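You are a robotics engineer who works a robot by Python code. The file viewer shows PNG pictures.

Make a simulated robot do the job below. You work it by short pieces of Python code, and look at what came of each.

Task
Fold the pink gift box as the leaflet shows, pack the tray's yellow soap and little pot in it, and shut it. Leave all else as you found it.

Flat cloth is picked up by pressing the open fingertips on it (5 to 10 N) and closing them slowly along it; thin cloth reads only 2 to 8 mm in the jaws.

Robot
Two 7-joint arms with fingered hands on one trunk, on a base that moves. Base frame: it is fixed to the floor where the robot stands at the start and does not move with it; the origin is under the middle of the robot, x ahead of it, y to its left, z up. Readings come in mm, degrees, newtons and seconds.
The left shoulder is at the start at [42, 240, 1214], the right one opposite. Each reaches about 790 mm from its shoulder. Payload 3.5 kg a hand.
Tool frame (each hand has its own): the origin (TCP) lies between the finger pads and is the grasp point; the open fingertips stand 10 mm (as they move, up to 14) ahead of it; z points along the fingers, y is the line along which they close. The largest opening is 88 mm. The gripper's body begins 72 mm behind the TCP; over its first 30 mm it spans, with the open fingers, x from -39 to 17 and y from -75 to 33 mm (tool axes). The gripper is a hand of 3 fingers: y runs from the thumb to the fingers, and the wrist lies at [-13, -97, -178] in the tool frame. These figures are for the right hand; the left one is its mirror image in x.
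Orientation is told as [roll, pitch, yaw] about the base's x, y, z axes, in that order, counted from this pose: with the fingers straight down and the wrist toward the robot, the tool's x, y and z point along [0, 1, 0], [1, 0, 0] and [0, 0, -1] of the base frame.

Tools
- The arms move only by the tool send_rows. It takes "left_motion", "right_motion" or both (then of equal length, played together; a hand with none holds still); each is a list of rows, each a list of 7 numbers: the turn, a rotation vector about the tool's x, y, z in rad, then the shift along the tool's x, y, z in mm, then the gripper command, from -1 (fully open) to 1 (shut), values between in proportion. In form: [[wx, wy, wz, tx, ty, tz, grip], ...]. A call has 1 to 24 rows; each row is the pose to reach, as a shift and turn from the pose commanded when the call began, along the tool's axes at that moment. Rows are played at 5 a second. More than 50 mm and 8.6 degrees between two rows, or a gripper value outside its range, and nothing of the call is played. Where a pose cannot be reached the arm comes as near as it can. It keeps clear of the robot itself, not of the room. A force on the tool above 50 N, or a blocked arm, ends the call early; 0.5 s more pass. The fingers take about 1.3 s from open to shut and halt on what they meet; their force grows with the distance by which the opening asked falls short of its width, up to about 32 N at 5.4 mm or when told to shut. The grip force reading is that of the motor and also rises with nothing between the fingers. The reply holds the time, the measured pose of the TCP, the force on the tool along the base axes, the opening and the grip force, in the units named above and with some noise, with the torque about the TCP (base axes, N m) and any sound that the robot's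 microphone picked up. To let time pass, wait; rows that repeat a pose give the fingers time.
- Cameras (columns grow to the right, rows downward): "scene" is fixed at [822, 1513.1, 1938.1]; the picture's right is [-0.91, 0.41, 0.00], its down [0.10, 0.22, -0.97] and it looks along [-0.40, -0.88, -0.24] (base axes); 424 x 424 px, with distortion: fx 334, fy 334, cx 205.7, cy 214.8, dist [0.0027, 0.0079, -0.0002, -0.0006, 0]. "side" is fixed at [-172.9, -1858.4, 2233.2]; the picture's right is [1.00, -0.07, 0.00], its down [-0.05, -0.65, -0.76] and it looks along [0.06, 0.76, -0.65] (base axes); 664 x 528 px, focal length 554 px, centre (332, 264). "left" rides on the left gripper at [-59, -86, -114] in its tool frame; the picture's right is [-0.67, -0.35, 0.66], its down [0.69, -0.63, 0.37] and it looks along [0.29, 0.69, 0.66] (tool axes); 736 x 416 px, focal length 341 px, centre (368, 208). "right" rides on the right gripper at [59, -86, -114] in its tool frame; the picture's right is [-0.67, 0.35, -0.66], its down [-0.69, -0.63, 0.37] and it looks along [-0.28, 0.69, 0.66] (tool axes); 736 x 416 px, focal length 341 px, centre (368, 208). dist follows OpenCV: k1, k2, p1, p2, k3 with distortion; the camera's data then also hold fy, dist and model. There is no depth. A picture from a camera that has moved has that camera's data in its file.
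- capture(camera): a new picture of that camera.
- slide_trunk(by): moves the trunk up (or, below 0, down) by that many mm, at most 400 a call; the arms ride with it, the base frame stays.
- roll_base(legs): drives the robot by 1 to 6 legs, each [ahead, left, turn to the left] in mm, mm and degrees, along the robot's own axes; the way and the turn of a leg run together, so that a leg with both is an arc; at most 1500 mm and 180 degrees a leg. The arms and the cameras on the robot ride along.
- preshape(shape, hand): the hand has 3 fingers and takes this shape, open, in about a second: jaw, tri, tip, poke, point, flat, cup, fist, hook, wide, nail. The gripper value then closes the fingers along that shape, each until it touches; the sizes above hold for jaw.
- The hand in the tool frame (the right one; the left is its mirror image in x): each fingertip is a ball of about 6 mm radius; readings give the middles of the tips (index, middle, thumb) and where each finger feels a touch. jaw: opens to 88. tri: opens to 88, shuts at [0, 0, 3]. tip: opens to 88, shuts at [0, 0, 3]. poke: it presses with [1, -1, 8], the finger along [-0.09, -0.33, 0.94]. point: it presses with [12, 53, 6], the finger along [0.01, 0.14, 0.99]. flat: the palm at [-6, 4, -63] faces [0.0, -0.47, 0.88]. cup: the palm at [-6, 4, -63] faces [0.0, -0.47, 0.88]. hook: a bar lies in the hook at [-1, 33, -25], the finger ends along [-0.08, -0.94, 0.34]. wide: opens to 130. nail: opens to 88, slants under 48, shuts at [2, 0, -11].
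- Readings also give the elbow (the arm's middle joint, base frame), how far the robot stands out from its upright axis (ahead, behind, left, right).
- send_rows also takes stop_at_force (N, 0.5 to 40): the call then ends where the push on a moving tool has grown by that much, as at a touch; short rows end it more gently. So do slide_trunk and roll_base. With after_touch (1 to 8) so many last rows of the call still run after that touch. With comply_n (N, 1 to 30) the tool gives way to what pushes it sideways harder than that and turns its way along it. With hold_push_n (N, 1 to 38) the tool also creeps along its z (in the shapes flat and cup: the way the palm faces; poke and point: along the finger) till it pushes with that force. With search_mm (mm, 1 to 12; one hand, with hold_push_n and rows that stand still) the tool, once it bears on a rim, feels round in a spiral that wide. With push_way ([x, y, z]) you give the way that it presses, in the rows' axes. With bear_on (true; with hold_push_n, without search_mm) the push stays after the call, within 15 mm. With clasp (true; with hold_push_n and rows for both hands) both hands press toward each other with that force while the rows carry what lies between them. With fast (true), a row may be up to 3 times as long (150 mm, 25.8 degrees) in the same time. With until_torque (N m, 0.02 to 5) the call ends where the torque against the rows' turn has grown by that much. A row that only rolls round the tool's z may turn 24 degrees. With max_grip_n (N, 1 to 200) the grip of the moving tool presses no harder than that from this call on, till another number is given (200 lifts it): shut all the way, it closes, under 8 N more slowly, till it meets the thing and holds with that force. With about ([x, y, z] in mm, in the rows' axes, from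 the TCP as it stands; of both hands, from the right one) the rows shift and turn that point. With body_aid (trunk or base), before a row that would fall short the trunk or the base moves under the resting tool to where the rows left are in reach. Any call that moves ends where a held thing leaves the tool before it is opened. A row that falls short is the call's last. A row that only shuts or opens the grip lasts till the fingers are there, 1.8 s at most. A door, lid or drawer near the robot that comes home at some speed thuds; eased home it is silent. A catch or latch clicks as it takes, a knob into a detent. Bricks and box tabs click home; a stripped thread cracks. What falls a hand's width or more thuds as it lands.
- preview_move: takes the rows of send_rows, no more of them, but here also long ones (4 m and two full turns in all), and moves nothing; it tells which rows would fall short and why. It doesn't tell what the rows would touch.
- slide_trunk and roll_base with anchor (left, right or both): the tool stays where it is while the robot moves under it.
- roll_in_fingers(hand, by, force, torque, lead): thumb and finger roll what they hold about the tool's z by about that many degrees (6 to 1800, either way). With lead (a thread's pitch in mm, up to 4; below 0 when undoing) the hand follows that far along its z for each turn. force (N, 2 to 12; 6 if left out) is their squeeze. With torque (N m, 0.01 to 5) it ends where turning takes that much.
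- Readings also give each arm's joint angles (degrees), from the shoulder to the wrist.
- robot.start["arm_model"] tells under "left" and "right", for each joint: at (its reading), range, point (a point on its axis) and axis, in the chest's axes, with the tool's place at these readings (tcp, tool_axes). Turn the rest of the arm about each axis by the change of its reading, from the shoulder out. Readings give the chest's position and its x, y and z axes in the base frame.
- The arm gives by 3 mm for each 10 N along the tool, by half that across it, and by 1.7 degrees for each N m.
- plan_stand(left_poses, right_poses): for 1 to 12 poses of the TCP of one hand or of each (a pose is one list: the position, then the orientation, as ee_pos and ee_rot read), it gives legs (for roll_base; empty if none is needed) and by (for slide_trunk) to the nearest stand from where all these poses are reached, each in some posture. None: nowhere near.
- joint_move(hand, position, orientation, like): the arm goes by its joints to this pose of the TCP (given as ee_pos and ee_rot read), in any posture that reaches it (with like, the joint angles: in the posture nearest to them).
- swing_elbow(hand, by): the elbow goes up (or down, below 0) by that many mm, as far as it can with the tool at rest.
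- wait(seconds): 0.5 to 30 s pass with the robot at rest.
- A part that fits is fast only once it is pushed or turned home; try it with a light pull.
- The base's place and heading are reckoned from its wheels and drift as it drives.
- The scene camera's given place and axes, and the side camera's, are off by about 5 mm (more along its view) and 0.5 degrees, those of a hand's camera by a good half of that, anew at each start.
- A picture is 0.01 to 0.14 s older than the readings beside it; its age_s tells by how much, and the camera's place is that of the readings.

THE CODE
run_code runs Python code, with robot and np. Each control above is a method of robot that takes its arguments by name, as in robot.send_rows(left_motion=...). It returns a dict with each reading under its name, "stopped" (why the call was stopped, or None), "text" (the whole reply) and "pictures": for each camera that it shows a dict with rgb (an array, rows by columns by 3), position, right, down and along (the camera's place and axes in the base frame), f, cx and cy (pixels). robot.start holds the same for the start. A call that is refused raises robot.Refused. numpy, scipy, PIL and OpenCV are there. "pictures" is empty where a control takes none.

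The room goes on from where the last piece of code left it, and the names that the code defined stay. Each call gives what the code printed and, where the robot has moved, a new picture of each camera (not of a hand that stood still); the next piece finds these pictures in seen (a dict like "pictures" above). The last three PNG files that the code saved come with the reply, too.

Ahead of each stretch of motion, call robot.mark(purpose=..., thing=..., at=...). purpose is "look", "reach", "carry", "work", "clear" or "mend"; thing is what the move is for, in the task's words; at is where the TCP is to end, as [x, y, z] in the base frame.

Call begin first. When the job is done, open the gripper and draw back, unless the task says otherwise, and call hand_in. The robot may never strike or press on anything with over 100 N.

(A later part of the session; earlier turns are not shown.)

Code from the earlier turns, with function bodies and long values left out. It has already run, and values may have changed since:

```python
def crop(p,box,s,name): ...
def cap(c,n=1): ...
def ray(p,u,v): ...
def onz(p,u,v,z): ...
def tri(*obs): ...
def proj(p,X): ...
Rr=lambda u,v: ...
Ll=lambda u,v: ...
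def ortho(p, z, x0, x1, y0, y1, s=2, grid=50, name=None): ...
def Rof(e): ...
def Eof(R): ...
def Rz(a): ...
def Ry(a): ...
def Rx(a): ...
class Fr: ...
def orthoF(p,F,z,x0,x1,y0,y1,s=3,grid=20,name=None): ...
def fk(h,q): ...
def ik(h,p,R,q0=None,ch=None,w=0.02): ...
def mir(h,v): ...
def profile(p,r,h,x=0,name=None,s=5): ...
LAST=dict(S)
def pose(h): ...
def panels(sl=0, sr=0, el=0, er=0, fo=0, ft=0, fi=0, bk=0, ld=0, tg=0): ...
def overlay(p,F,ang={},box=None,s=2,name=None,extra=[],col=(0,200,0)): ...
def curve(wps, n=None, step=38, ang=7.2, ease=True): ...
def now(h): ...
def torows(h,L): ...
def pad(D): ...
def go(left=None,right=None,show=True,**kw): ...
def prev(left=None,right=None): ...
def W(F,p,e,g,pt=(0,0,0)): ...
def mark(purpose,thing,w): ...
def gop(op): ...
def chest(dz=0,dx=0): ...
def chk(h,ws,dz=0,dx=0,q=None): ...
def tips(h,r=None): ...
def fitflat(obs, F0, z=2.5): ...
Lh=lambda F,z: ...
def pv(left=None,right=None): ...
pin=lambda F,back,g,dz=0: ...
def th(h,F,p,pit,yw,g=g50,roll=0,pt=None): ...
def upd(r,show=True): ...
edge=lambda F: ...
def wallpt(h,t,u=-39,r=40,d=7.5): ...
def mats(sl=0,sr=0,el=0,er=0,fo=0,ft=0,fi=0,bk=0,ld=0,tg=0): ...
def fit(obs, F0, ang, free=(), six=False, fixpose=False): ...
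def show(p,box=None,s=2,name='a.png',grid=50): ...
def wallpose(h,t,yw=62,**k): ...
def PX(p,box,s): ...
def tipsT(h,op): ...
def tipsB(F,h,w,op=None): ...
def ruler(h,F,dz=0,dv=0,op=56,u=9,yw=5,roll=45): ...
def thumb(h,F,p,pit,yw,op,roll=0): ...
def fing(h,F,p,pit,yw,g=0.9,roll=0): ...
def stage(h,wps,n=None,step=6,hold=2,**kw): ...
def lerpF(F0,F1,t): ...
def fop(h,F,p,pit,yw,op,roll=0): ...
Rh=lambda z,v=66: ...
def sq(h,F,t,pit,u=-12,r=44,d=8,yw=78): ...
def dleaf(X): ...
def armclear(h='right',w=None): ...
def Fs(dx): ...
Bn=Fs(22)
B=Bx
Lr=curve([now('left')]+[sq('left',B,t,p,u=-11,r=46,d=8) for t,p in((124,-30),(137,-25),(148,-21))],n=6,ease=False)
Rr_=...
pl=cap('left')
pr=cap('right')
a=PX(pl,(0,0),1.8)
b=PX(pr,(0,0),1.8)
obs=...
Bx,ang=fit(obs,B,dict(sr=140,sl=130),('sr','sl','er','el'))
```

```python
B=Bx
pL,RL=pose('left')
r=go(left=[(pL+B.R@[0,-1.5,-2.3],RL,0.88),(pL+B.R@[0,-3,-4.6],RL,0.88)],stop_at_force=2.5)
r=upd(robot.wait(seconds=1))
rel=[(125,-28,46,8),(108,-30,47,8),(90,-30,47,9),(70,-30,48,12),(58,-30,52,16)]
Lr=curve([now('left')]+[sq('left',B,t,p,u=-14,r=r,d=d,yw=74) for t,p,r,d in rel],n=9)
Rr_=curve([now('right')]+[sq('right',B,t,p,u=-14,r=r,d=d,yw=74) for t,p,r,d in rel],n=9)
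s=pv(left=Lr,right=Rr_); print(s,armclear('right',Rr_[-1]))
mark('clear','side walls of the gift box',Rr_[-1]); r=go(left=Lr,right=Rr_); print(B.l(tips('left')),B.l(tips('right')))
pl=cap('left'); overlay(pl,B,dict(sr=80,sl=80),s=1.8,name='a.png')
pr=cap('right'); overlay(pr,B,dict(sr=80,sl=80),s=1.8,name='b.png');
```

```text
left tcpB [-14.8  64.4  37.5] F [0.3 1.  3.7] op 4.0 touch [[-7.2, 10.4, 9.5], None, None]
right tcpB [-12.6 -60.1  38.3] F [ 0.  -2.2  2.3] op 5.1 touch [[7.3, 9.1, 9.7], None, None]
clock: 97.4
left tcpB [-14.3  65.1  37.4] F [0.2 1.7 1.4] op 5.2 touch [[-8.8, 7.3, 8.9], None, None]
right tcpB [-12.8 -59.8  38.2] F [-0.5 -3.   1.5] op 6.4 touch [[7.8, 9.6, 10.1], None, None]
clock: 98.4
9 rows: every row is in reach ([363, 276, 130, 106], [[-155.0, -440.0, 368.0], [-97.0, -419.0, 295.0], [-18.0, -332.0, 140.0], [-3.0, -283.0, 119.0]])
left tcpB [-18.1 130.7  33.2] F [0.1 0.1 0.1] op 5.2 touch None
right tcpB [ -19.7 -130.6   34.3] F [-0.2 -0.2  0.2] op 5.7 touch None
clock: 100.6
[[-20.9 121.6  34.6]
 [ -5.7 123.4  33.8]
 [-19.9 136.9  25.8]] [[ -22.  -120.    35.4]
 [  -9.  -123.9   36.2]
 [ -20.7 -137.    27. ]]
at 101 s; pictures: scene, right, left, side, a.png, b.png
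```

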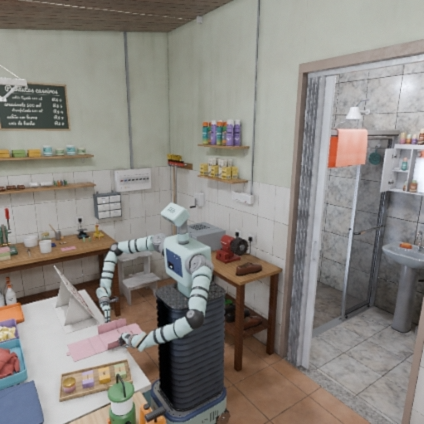

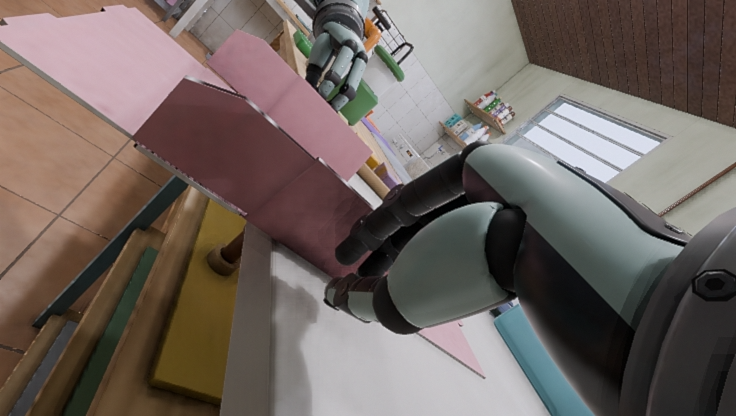

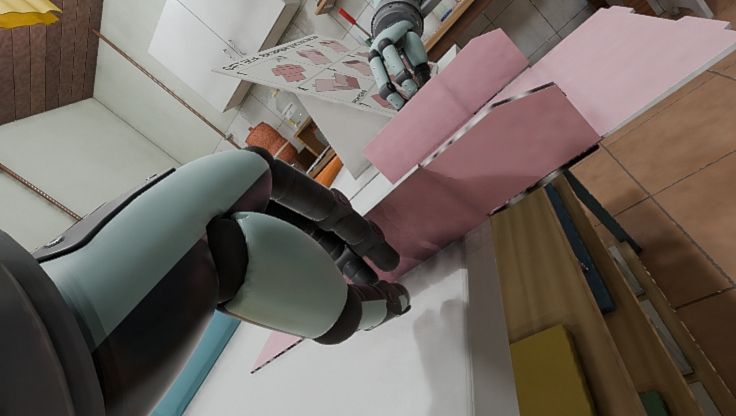

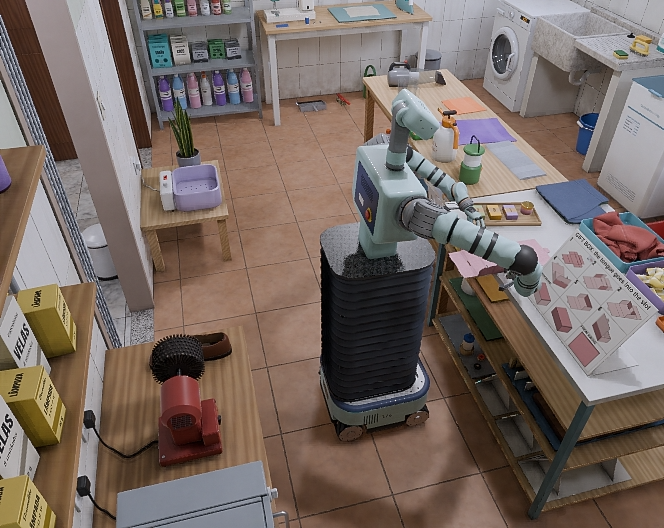

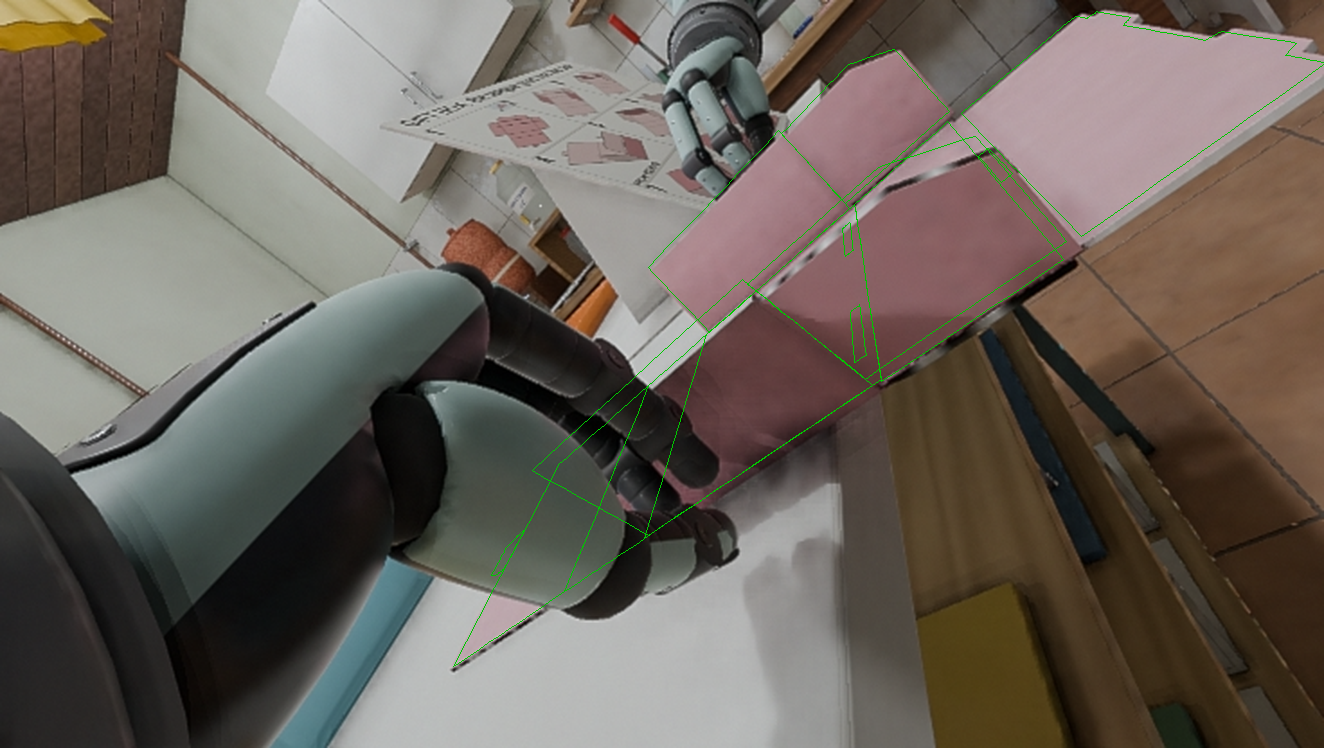

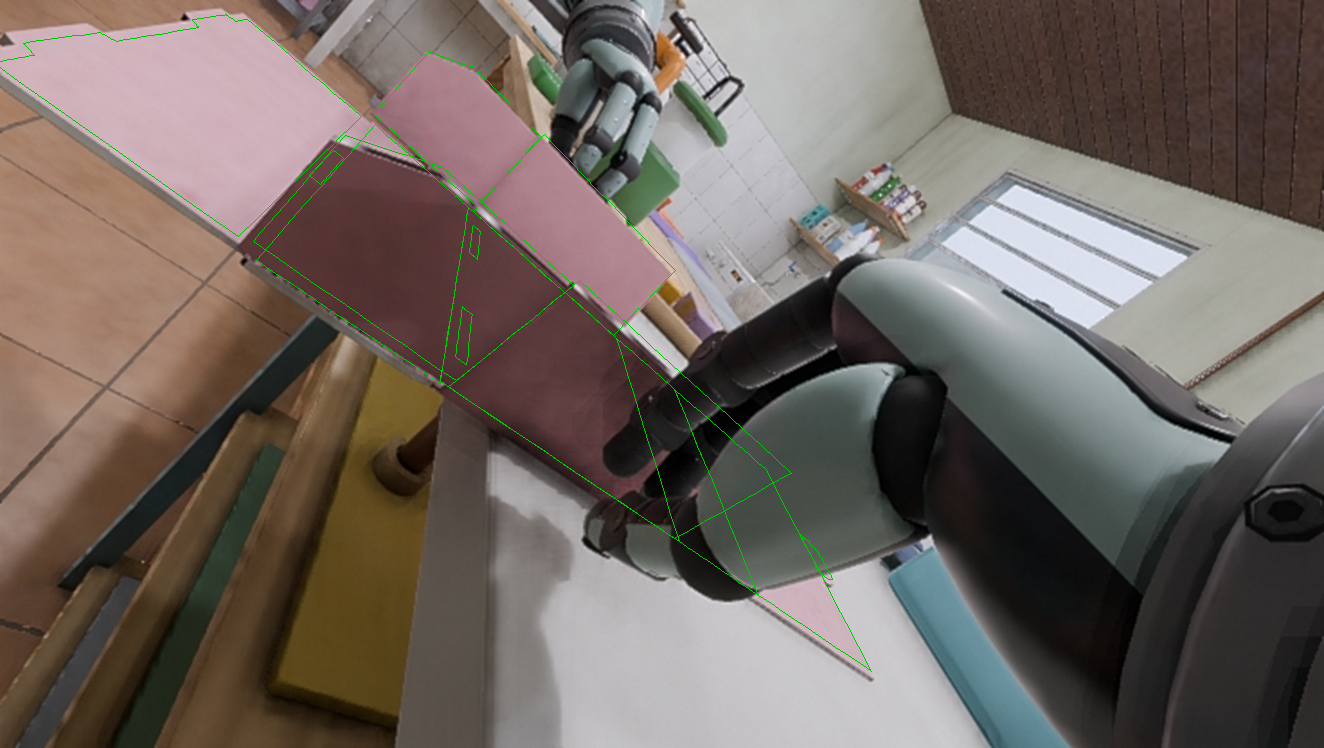

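```python
a=PX(pl,(0,0),1.8); b=PX(pr,(0,0),1.8)
obs=[a(991,150,'el',(-113,123)),a(886,188,'el',(-95,133)),a(756,296,'sl',(-53,135)),a(1082,247,'el',(-113,85,0)),a(900,50,'er',(-113,-123)),a(653,273,'sr',(53.5,-135)),a(454,669,'ld',(220,81.5)),a(1077,17,'fi',(-167,-75.5,2)),
 b(336,138,'er',(-113,-123)),b(444,175,'er',(-95,-133)),b(238,247,'er',(-113,-85,0)),b(576,284,'sr',(-53,-135)),b(428,54,'el',(-113,123)),b(674,274,'sl',(53.5,135)),b(873,680,'ld',(220,-81.5)),b(246,17,'fi',(-167,75.5,2))]
Bx,ang=fit(obs,B,dict(sr=80,sl=80),('sr','sl','er','el')); B=Bx; ANG=dict(ang)
def earpt(h,beta,s=45,r=31,d=8.5,al=80):
    sg=1 if h=='left' else -1; M=mats(sl=al,sr=al,el=beta,er=beta)['el' if sg>0 else 'er']
    return (M@[-53-s,sg*(81.5+r),1-d,1])[:3]
def earpose(h,F,beta,pit=-36,**k):
    return th(h,F,earpt(h,beta,**k),pit,np.interp(beta,[0,60,90,135],[68,30,8,-14]),0.88,pt=(-2,8.5,3))
def hold(h,F,z,u=22,v=12,roll=22,yw=58,pit=-10):
    sg=1 if h=='left' else -1
    return th(h,F,(u,sg*v,z),pit,yw,0.88,roll=roll,pt=(-9,8,3))
for be in (0,45,90,135): print(be,earpt('left',be))
print(tipsB(B,'right',hold('right',B,9)))
Rr_=curve([now('right'),th('right',B,(-8,-122,72),-24,70,0.88,pt=(-2,8.5,3)),hold('right',B,76,u=10,v=55,roll=12),hold('right',B,30),hold('right',B,12)],step=30)
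Lr=curve([now('left'),th('left',B,(-70,122,32),-34,70,0.88,pt=(-2,8.5,3)),earpose('left',B,-10)],n=len(Rr_)-2)
fold=[earpose('left',B,be) for be in range(0,136,15)]
print(pv(left=Lr+fold,right=Rr_),armclear('right',Rr_[-1]))
```

```text
T [ 38.6 -32.9   0. ] yaw 9.3 roll,pitch [ 0. -0.] {'sr': 78.9, 'sl': 72.9, 'er': -2.8, 'el': -3.4} res [0.6 1.  3.  1.9 2.4 4.6 2.7 1.9 0.6 1.7 1.3 0.7 0.3 3.  3.1 1.1]
0 [-98.   95.3  30.1]
45 [-90.8  61.5  36. ]
90 [-61.5  42.6  39.3]
135 [-27.2  49.6  38.1]
[[ 10.9  -6.   14.3]
 [ 22.5 -10.8   8.4]
 [  5.6 -22.1  10.3]]
16 rows: every row is in reach ([314, 226, 90, 101], [[-89.0, -299.0, 387.0], [-28.0, -273.0, 318.0], [49.0, -195.0, 158.0], [57.0, -153.0, 123.0]])
at 101 s; pictures: scene, side
```

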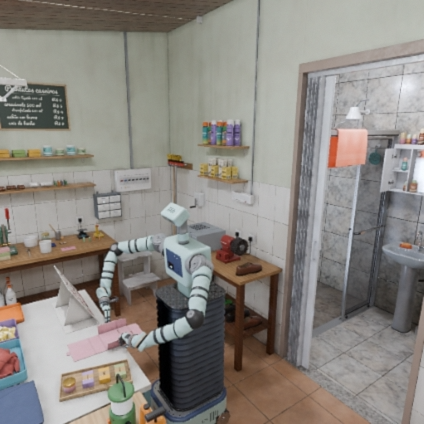

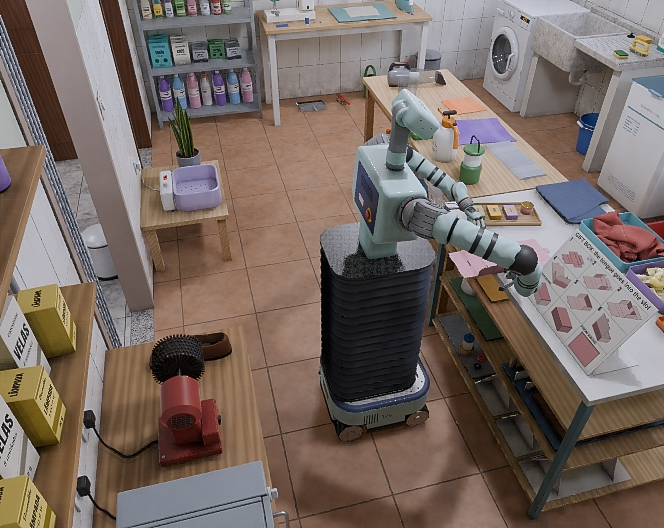

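```python
mark('reach','left ear of the gift box',Lr[-1])
go(left=Lr,right=Rr_); go(right=[now('right')]*5,hold_push_n=10,bear_on=True); print(B.l(tips('right')),B.l(tips('left')))
pr=cap('right'); overlay(pr,B,ANG,s=1.8,name='a.png')
mark('work','left ear of the gift box',earpose('left',B,130))
Lr=curve([now('left')]+[earpose('left',B,be,al=77) for be in range(5,111,15)],step=12,ang=7)
go(left=Lr+Lr[-1:],stop_at_force=4); print(B.l(tips('left')))
pr=cap('right'); overlay(pr,B,dict(ANG,el=110,sl=77),s=1.8,name='b.png');
```

```text
left tcpB [-101.3  110.1   27.2] F [-0.2  0.3 -0.3] op 5.2 touch None
right tcpB [ 13.2 -16.4  14.7] F [-0.2  0.6 -0.4] op 5.7 touch None
clock: 102.5
left tcpB [-101.4  110.    27.1] F [-0.   0.6  1.2] op 5.2 touch None
right tcpB [ 14.3 -14.9  15.4] F [ 1.2 -2.1 12.5] op 4.5 touch [None, [-12.7, 6.1, 9.1], [-4.9, -11.1, 9.9]]
clock: 103.7
[[ 13.9  -4.   15.3]
 [ 25.1 -10.9  10. ]
 [  9.2 -21.   11.3]] [[-103.3  100.9   29.3]
 [ -88.4  104.1   28.8]
 [-103.6  115.3   19.1]]
left tcpB [-89.5  52.2  38.5] F [-1.3  1.4  1. ] op 5.0 touch [None, [9.8, 23.6, 1.9], None]
right tcpB [ 13.  -16.4  15.1] F [-0.2 -2.7 10.8] op 3.4 touch [None, [-12.2, 7.1, 10.3], [-4.6, -9.5, 8.0]]
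clock: 107.1 ; stopped in row 9 (left hand): the force on the tool changed by as much as was asked; the commanded pose now lies on the row's line, as far along as the tool got
[[-84.8  44.1  40.8]
 [-76.1  56.9  41. ]
 [-94.6  54.5  30.4]]
at 107 s; pictures: scene, right, left, side, a.png, b.png
```

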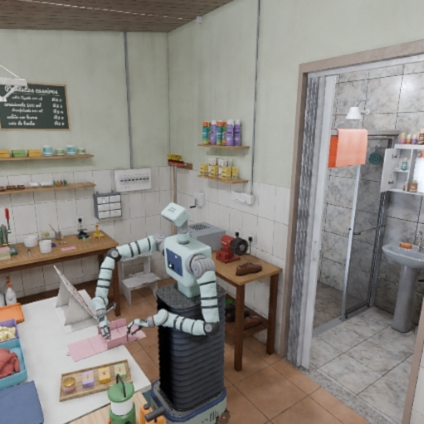

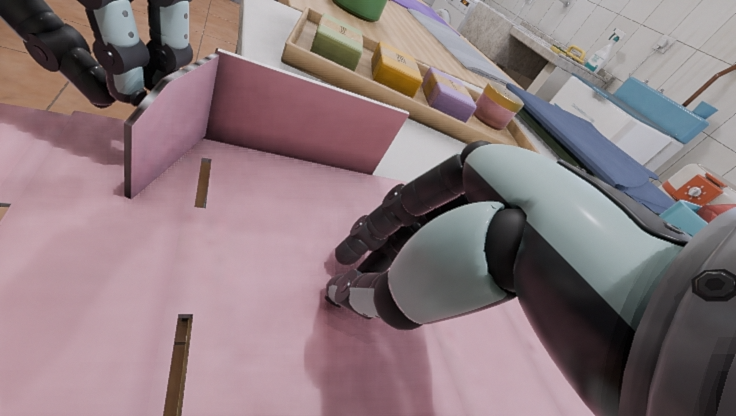

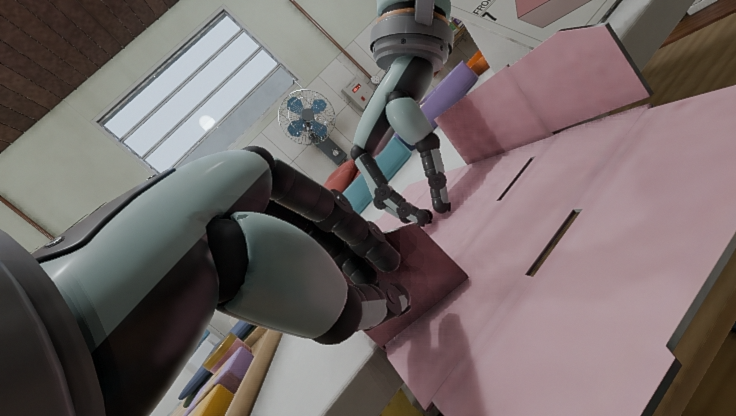

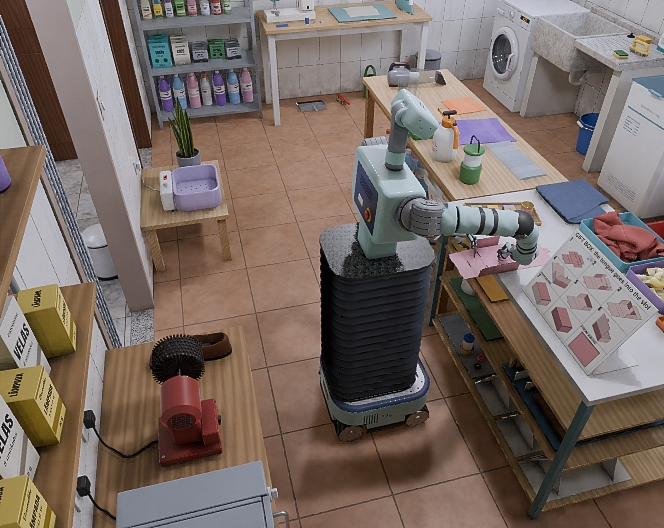

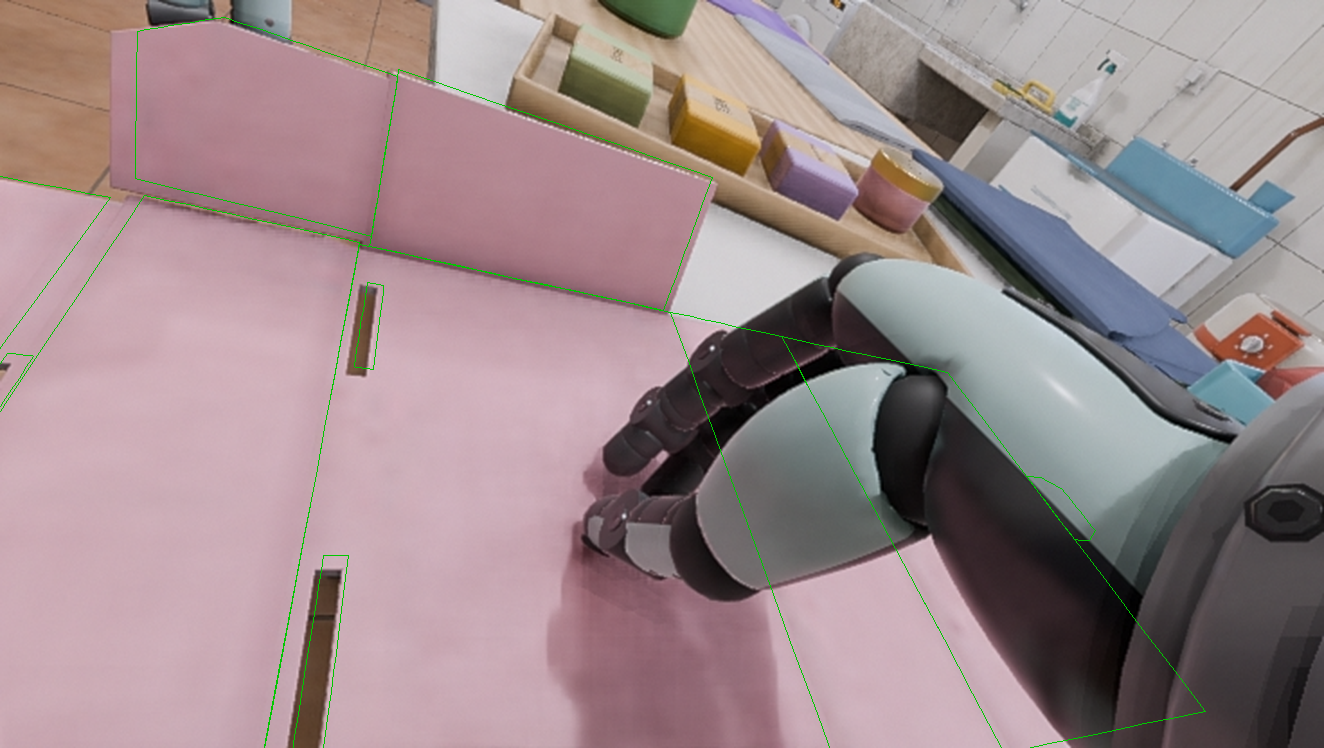

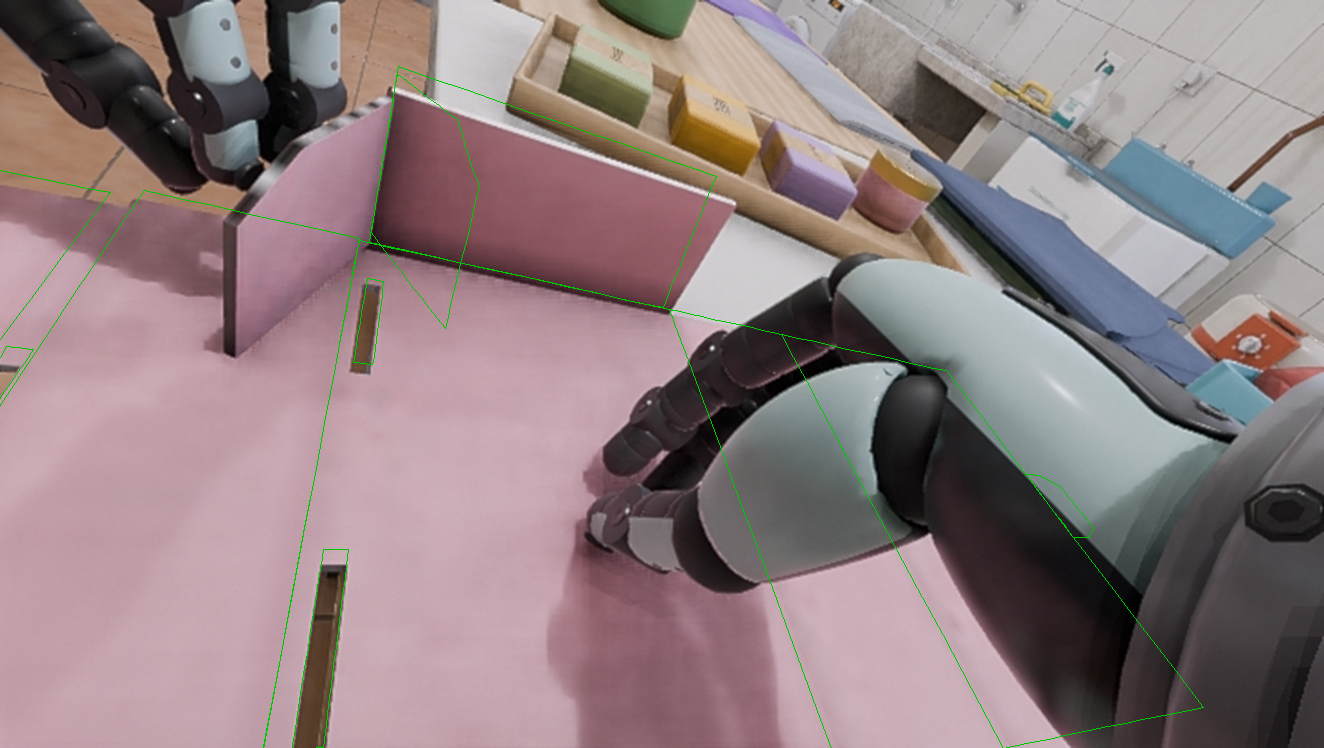

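```python
Lr=curve([now('left')]+[earpose('left',B,be,pit=-46,al=al,s=47,r=25) for be,al in ((66,84),(78,82),(90,79),(102,76),(114,74))],step=9,ang=6)
print(pv(left=Lr))
go(left=Lr+Lr[-1:],stop_at_force=6); print(B.l(tips('left')))
pr=cap('right'); overlay(pr,B,dict(ANG,el=114,sl=75),box=(0,0,500,416),s=2.4,name='b.png');
```

```text
8 rows: every row is in reach
left tcpB [-49.6  42.7  33.5] F [-0.8  0.4  0.1] op 4.9 touch [None, [12.9, 12.5, 7.0], None]
right tcpB [ 12.6 -15.9  15.3] F [-1.1 -1.  11.3] op 5.6 touch [None, [-13.4, 7.0, 9.2], [-5.2, -11.3, 8.5]]
clock: 110.8
[[-42.1  38.   37.1]
 [-42.8  52.   37.6]
 [-53.7  42.3  24.6]]
at 111 s; pictures: scene, left, side, b.png
```

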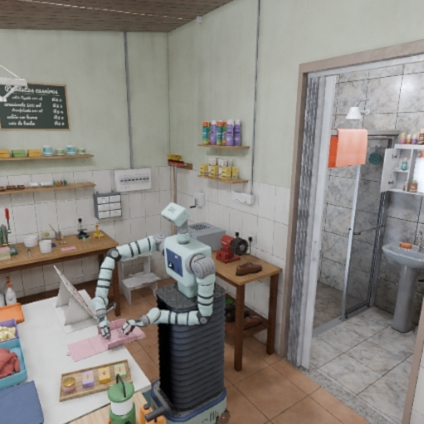

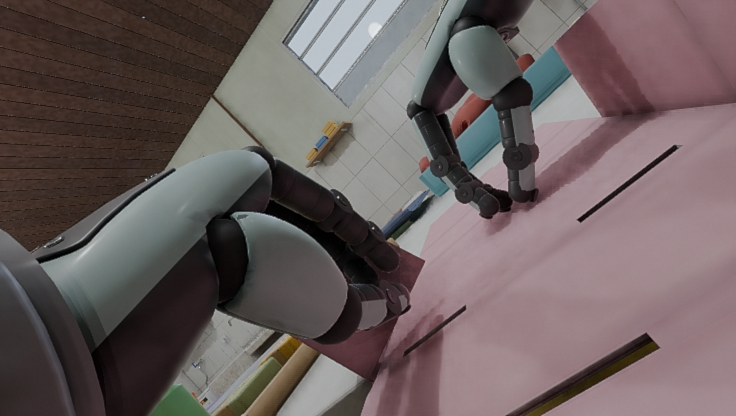

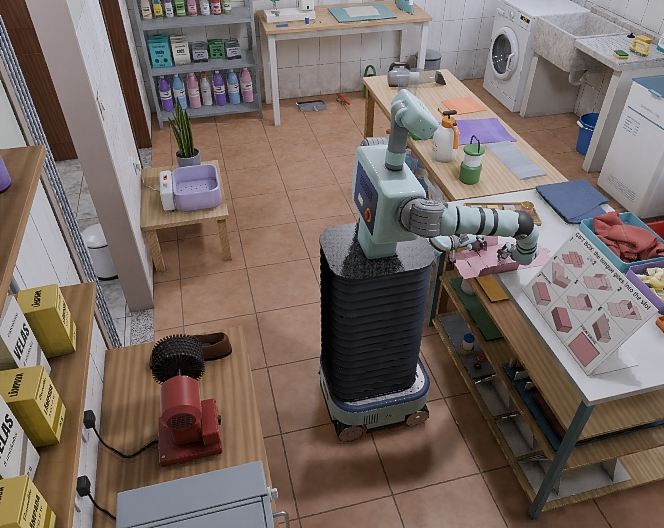

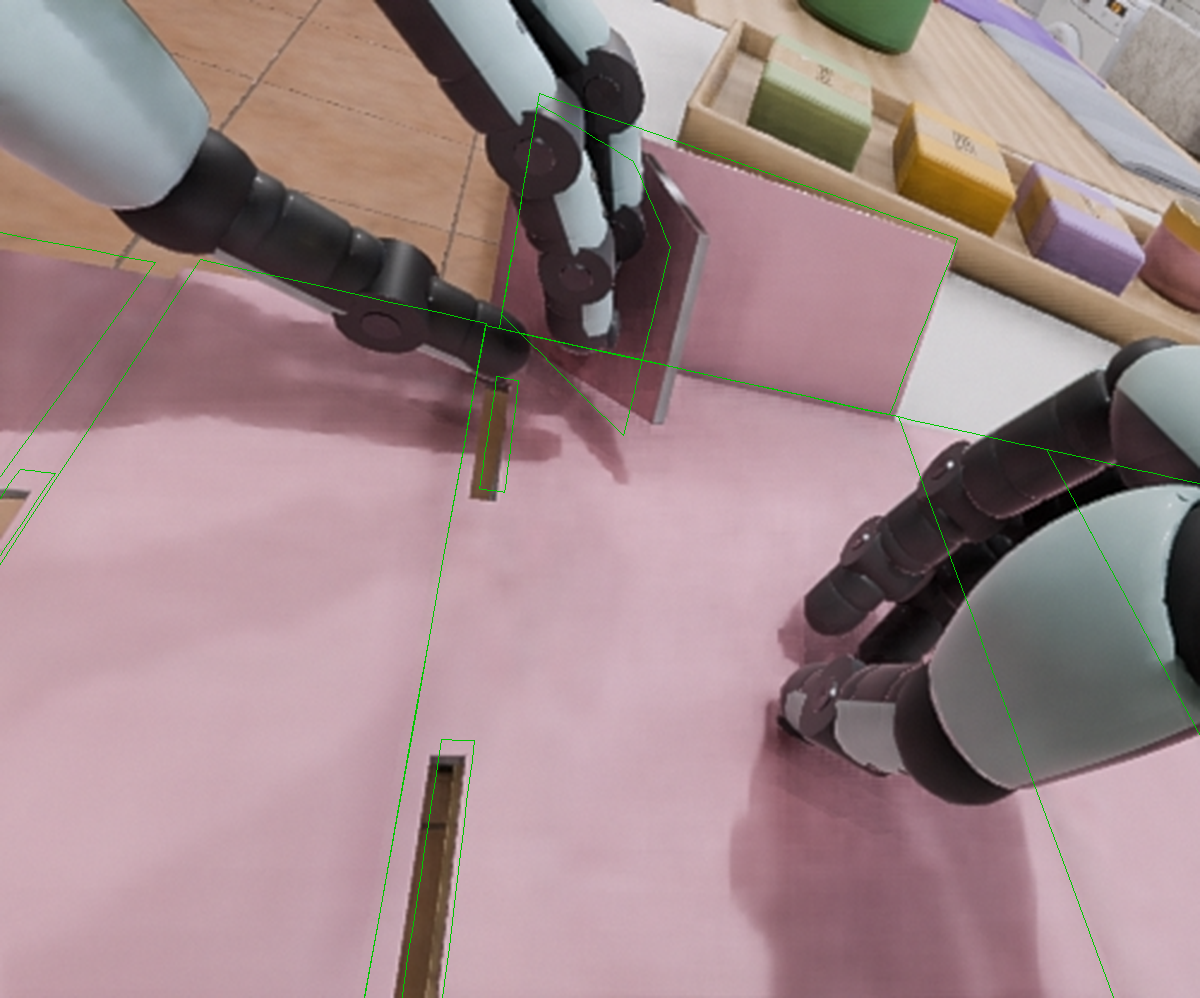

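```python
Lr=curve([now('left')]+[earpose('left',B,be,pit=-46,al=74,s=47,r=25) for be in (121,128)],n=2,ease=False)
go(left=Lr+Lr[-1:],stop_at_force=3)
Lb=curve([now('left'),earpose('left',B,105,pit=-44,al=75,s=47,r=27),earpose('left',B,78,pit=-40,al=75,s=47,r=36),earpose('left',B,62,pit=-34,al=75,s=47,r=58)],step=16)
Lr=Lb[:-1]+curve([Lb[-2],Lb[-1],hold('left',B,88,u=-30,v=40,roll=12,yw=42,pit=-20),hold('left',B,50,u=20,v=8,roll=26),hold('left',B,13,u=24,v=6,roll=28)],step=30)
p,R=pose('right')
Rr_=[now('right')]*3+curve([now('right'),(p+[0,0,30],R,0.88),th('right',B,(-25,-75,88),-22,62,0.88,roll=8,pt=(-2,8.5,3)),th('right',B,(-88,-118,62),-40,68,0.88,pt=(-2,8.5,3)),earpose('right',B,-12,pit=-44,s=47,r=25)],step=32)
s=pv(left=Lr,right=Rr_); print(s,len(Lr),len(Rr_))
if 'short' not in s:
    mark('reach','right ear of the gift box',Rr_[-1]); go(left=Lr,right=Rr_); print(B.l(tips('left')),B.l(tips('right')))
    pl=cap('left'); overlay(pl,B,dict(ANG,el=75,sl=75),s=1.8,name='a.png')
    pr=cap('right'); overlay(pr,B,dict(ANG,el=75,sl=75),s=1.8,name='b.png');
```

```text
left tcpB [-37.5  43.1  31.4] F [ 0.1 -0.4 -0.3] op 5.2 touch [None, [13.6, 14.0, 6.8], None]
right tcpB [ 13.  -16.7  15.4] F [-0.5 -2.6 10.3] op 4.3 touch [None, [-11.6, 7.6, 9.4], [-4.7, -11.6, 9.9]]
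clock: 112.2
16 rows: every row is in reach 16 12
left tcpB [14.2 11.9 18.3] F [0.  0.1 0.2] op 5.1 touch None
right tcpB [-103.8 -109.4   14.3] F [-0.5 -0.6 -1.4] op 4.4 touch None
clock: 116.9
[[13.2  2.4 19.7]
 [24.6  7.7 12.9]
 [ 8.3 18.4 13.9]] [[-105.2  -99.1   17.7]
 [ -92.3 -104.    17.9]
 [-105.8 -112.5    6.4]]
at 117 s; pictures: scene, right, left, side, a.png, b.png
```

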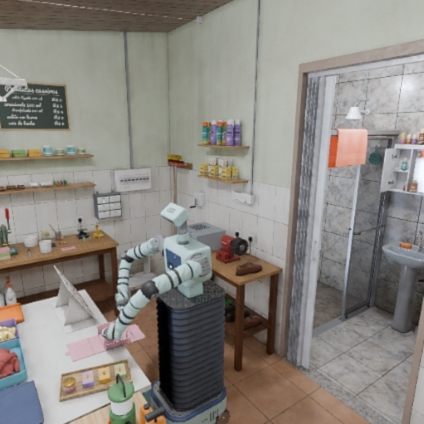

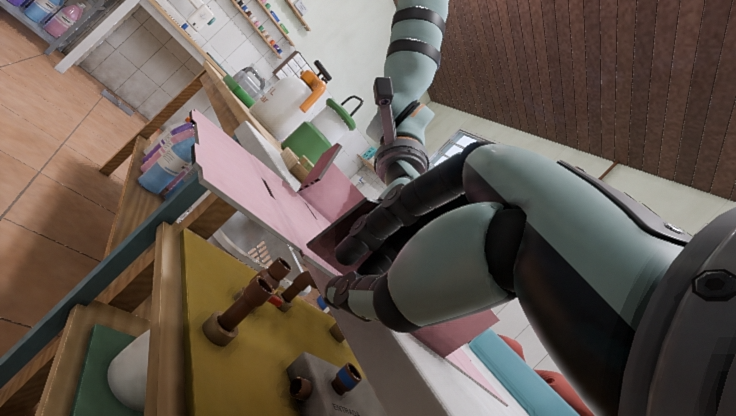

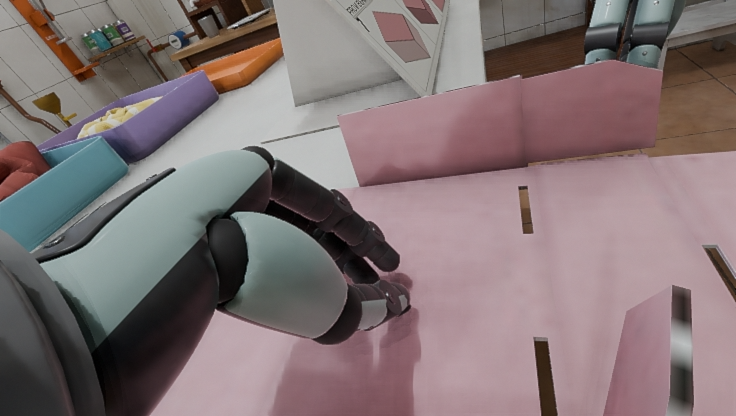

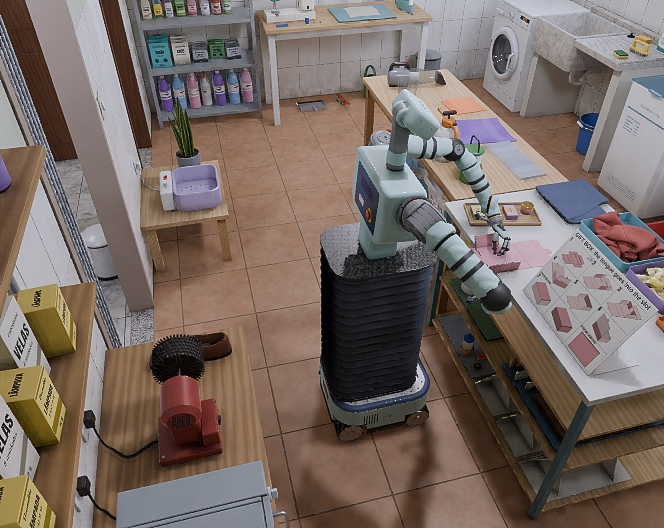

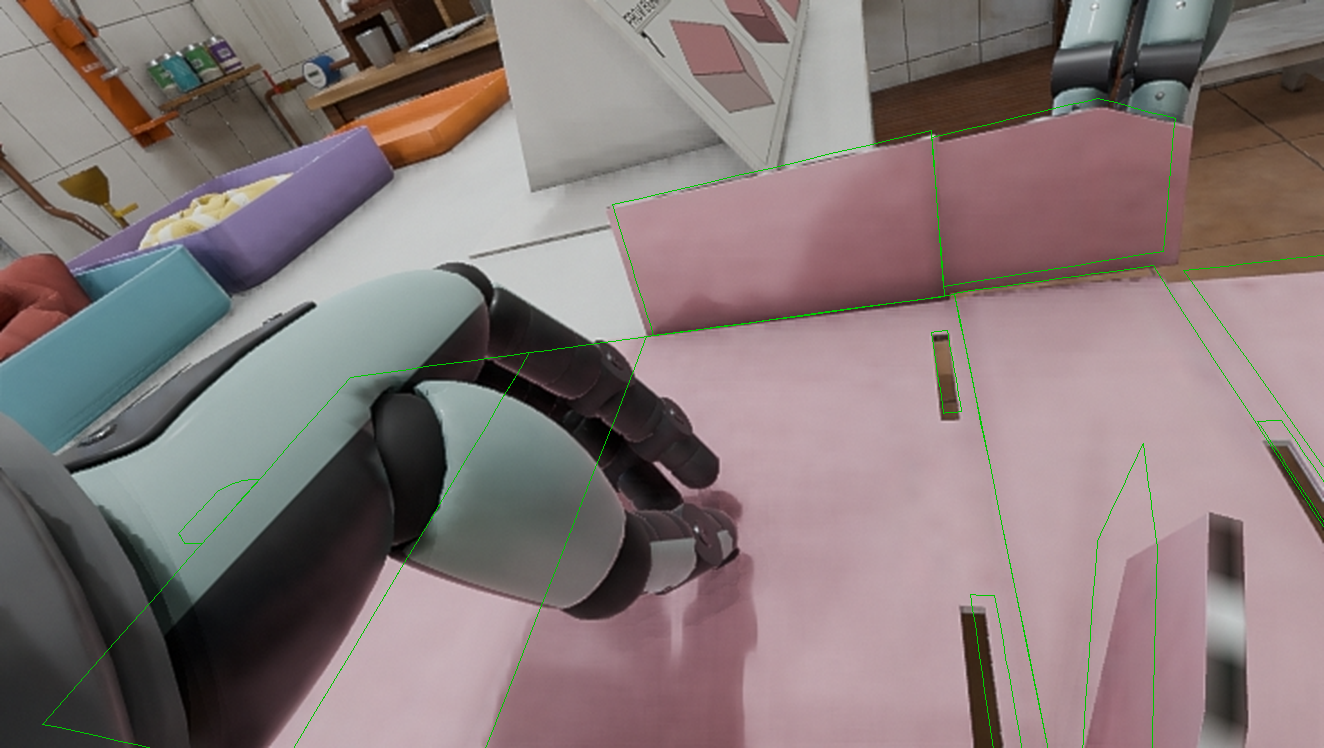

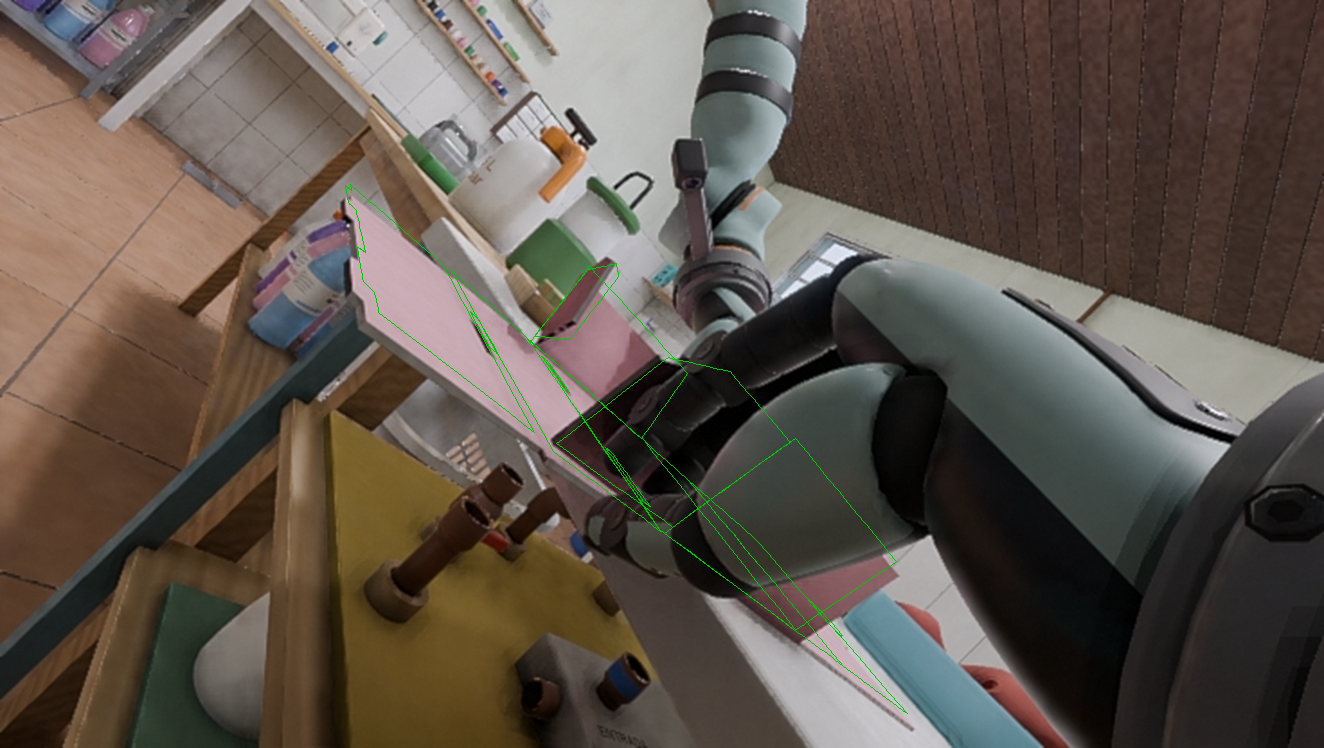

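```python
mark('work','right ear of the gift box',earpose('right',B,128))
go(left=[now('left')]*6,hold_push_n=12,bear_on=True); print(B.l(tips('left')))
Rr_=curve([now('right')]+[earpose('right',B,be,pit=-46,al=al,s=47,r=r) for be,al,r in ((0,80,28),(15,84,29),(30,86,29),(45,86,28),(60,85,27),(75,83,26),(90,80,25),(102,78,25),(114,77,25),(127,76,25))],step=12,ang=7)
s=pv(right=Rr_); print(s)
if 'short' not in s:
    go(right=Rr_+Rr_[-1:],stop_at_force=6.5); print(B.l(tips('right')))
    pl=cap('left'); overlay(pl,B,dict(ANG,el=72,sl=75,er=135,sr=77),s=1.8,name='a.png')
```

```text
left tcpB [12.3  7.2 14.3] F [ 2.7  1.  13.3] op 5.6 touch [None, [13.5, 4.8, 7.3], [5.2, -10.5, 8.5]]
right tcpB [-104.1 -109.    14.4] F [0.5 0.2 0.6] op 4.4 touch None
clock: 118.6
[[11.3 -2.2 15.7]
 [22.6  4.1  9.2]
 [ 7.  14.5 11.1]]
14 rows: every row is in reach
left tcpB [11.2  9.2 14.2] F [-0.1  2.  13.2] op 5.9 touch [None, [12.7, 7.6, 10.6], None]
right tcpB [-38.3 -43.7  30.9] F [0.1 0.7 0.3] op 4.3 touch [None, [-12.3, 24.2, -0.3], None]
clock: 125.2
[[-28.7 -40.2  34.6]
 [-31.5 -53.2  35.8]
 [-41.6 -42.3  22.9]]
at 125 s; pictures: scene, right, left, side, a.png
```

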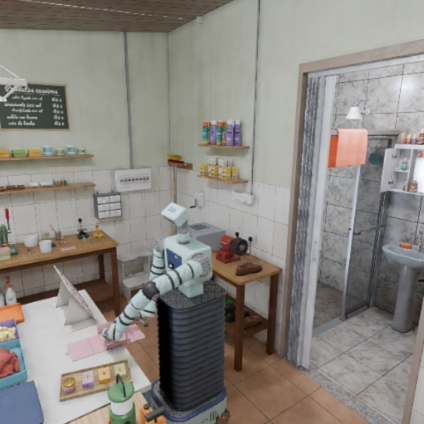

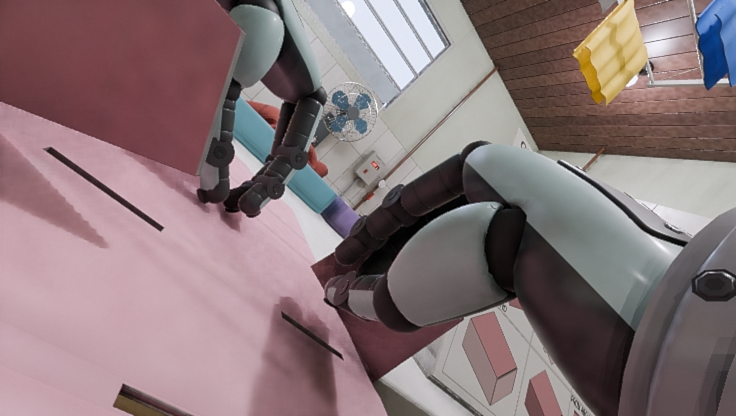

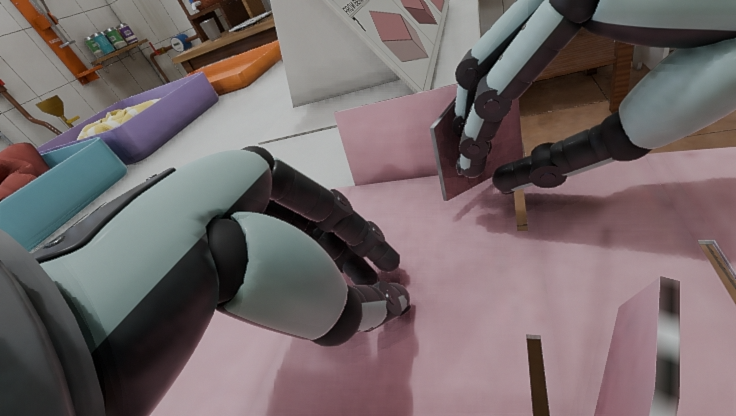

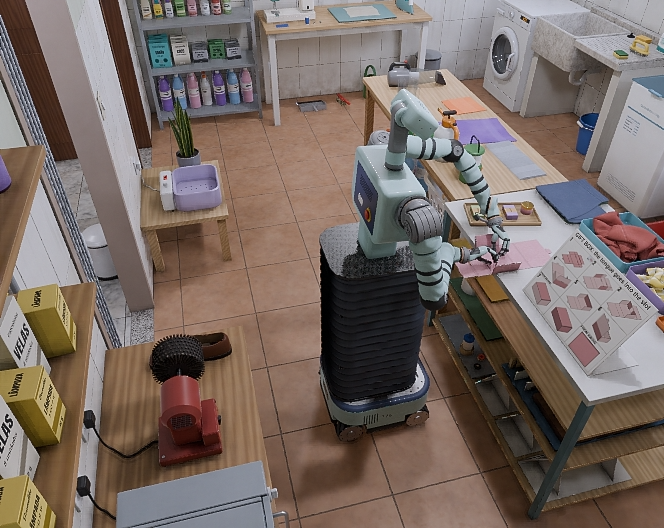

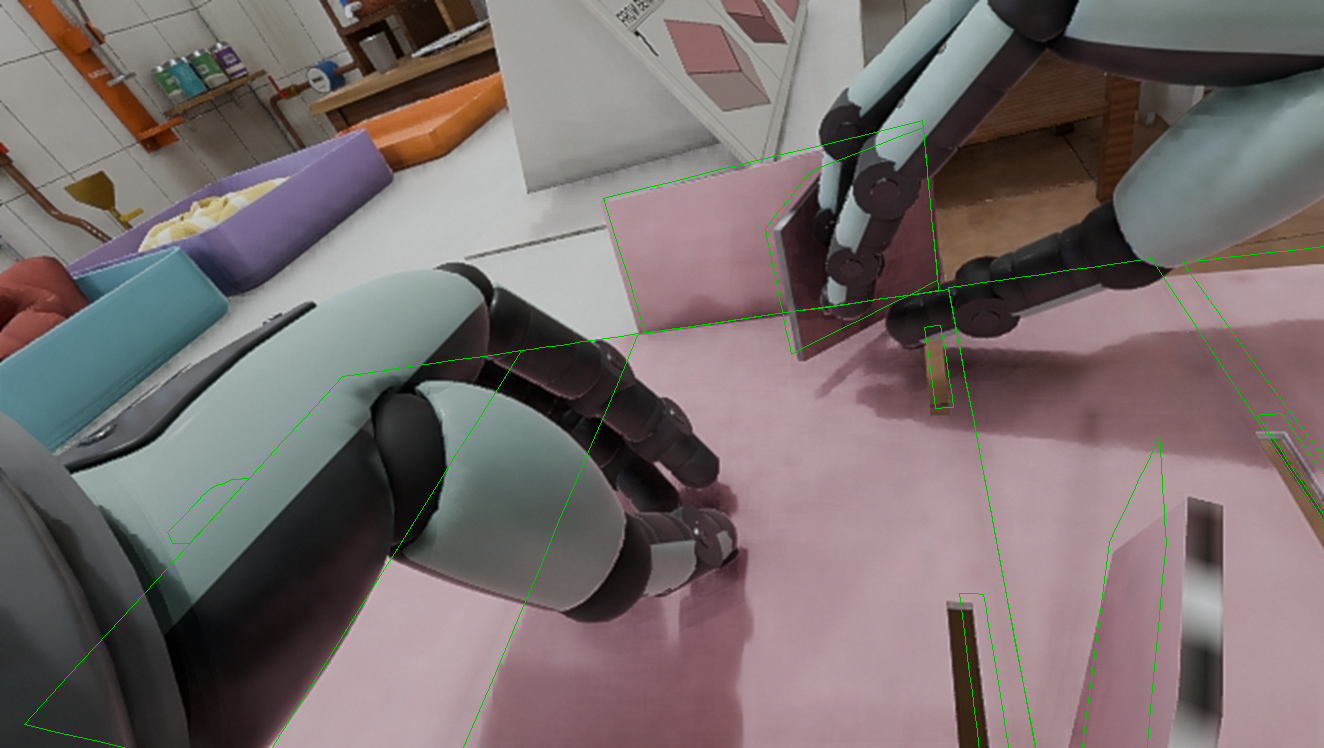

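```python
def onx(p,h,u,v,x):
    o,d=ray(p,u,v); P,R=pose(h); o=R.T@(o-P); d=R.T@d; return o+d*(x-o[0])/d[0]
for nm,u,v,x in [('iDIP',853,267,12),('iPIP',884,189,14),('iMCP',1028,2,10),('mPIP',843,130,-1),('mDIP',826,226,-2),('tIP',985,318,8),('tMCP',1132,243,0),('ttip',908,322,0.5),('itip',843,305,4.7),('thenar',1260,150,2)]:
    print(nm,onx(pl,'right',u/1.8,v/1.8,x))
print(LAST['right_fingertips'])
pr=cap('right')
for nm,u,v,x in [('iDIP',650,402,12),('iPIP',710,348,14),('iMCP',855,280,10),('tMCP',690,545,0),('tIP',622,518,8),('tCMC',905,440,5)]:
    print(nm,onx(pr,'right',u/1.8,v/1.8,x))
```

```text
iDIP [12.  12.6 -7.2]
iPIP [ 14.   20.  -28.1]
iMCP [ 10.   22.1 -66.3]
mPIP [ -1.   33.3 -26.7]
mDIP [-2.  21.8 -3.8]
tIP [  8.  -20.6 -13.4]
tMCP [  0.  -30.8 -42.2]
ttip [  0.5 -11.8   4.5]
itip [4.7 5.5 8.6]
thenar [  2.  -29.1 -67.1]
[[5.1, 8.8, 3.8], [-8.2, 9.4, 2.5], [0.7, -8.2, 3.1]]
iDIP [12.  17.3 -8.8]
iPIP [ 14.   24.3 -29.1]
iMCP [ 10.   28.  -65.7]
tMCP [  0.  -22.5 -30.2]
tIP [  8.  -18.3 -15.5]
tCMC [  5.  -18.7 -77.4]
at 125 s; pictures: none, as the robot has not moved
```

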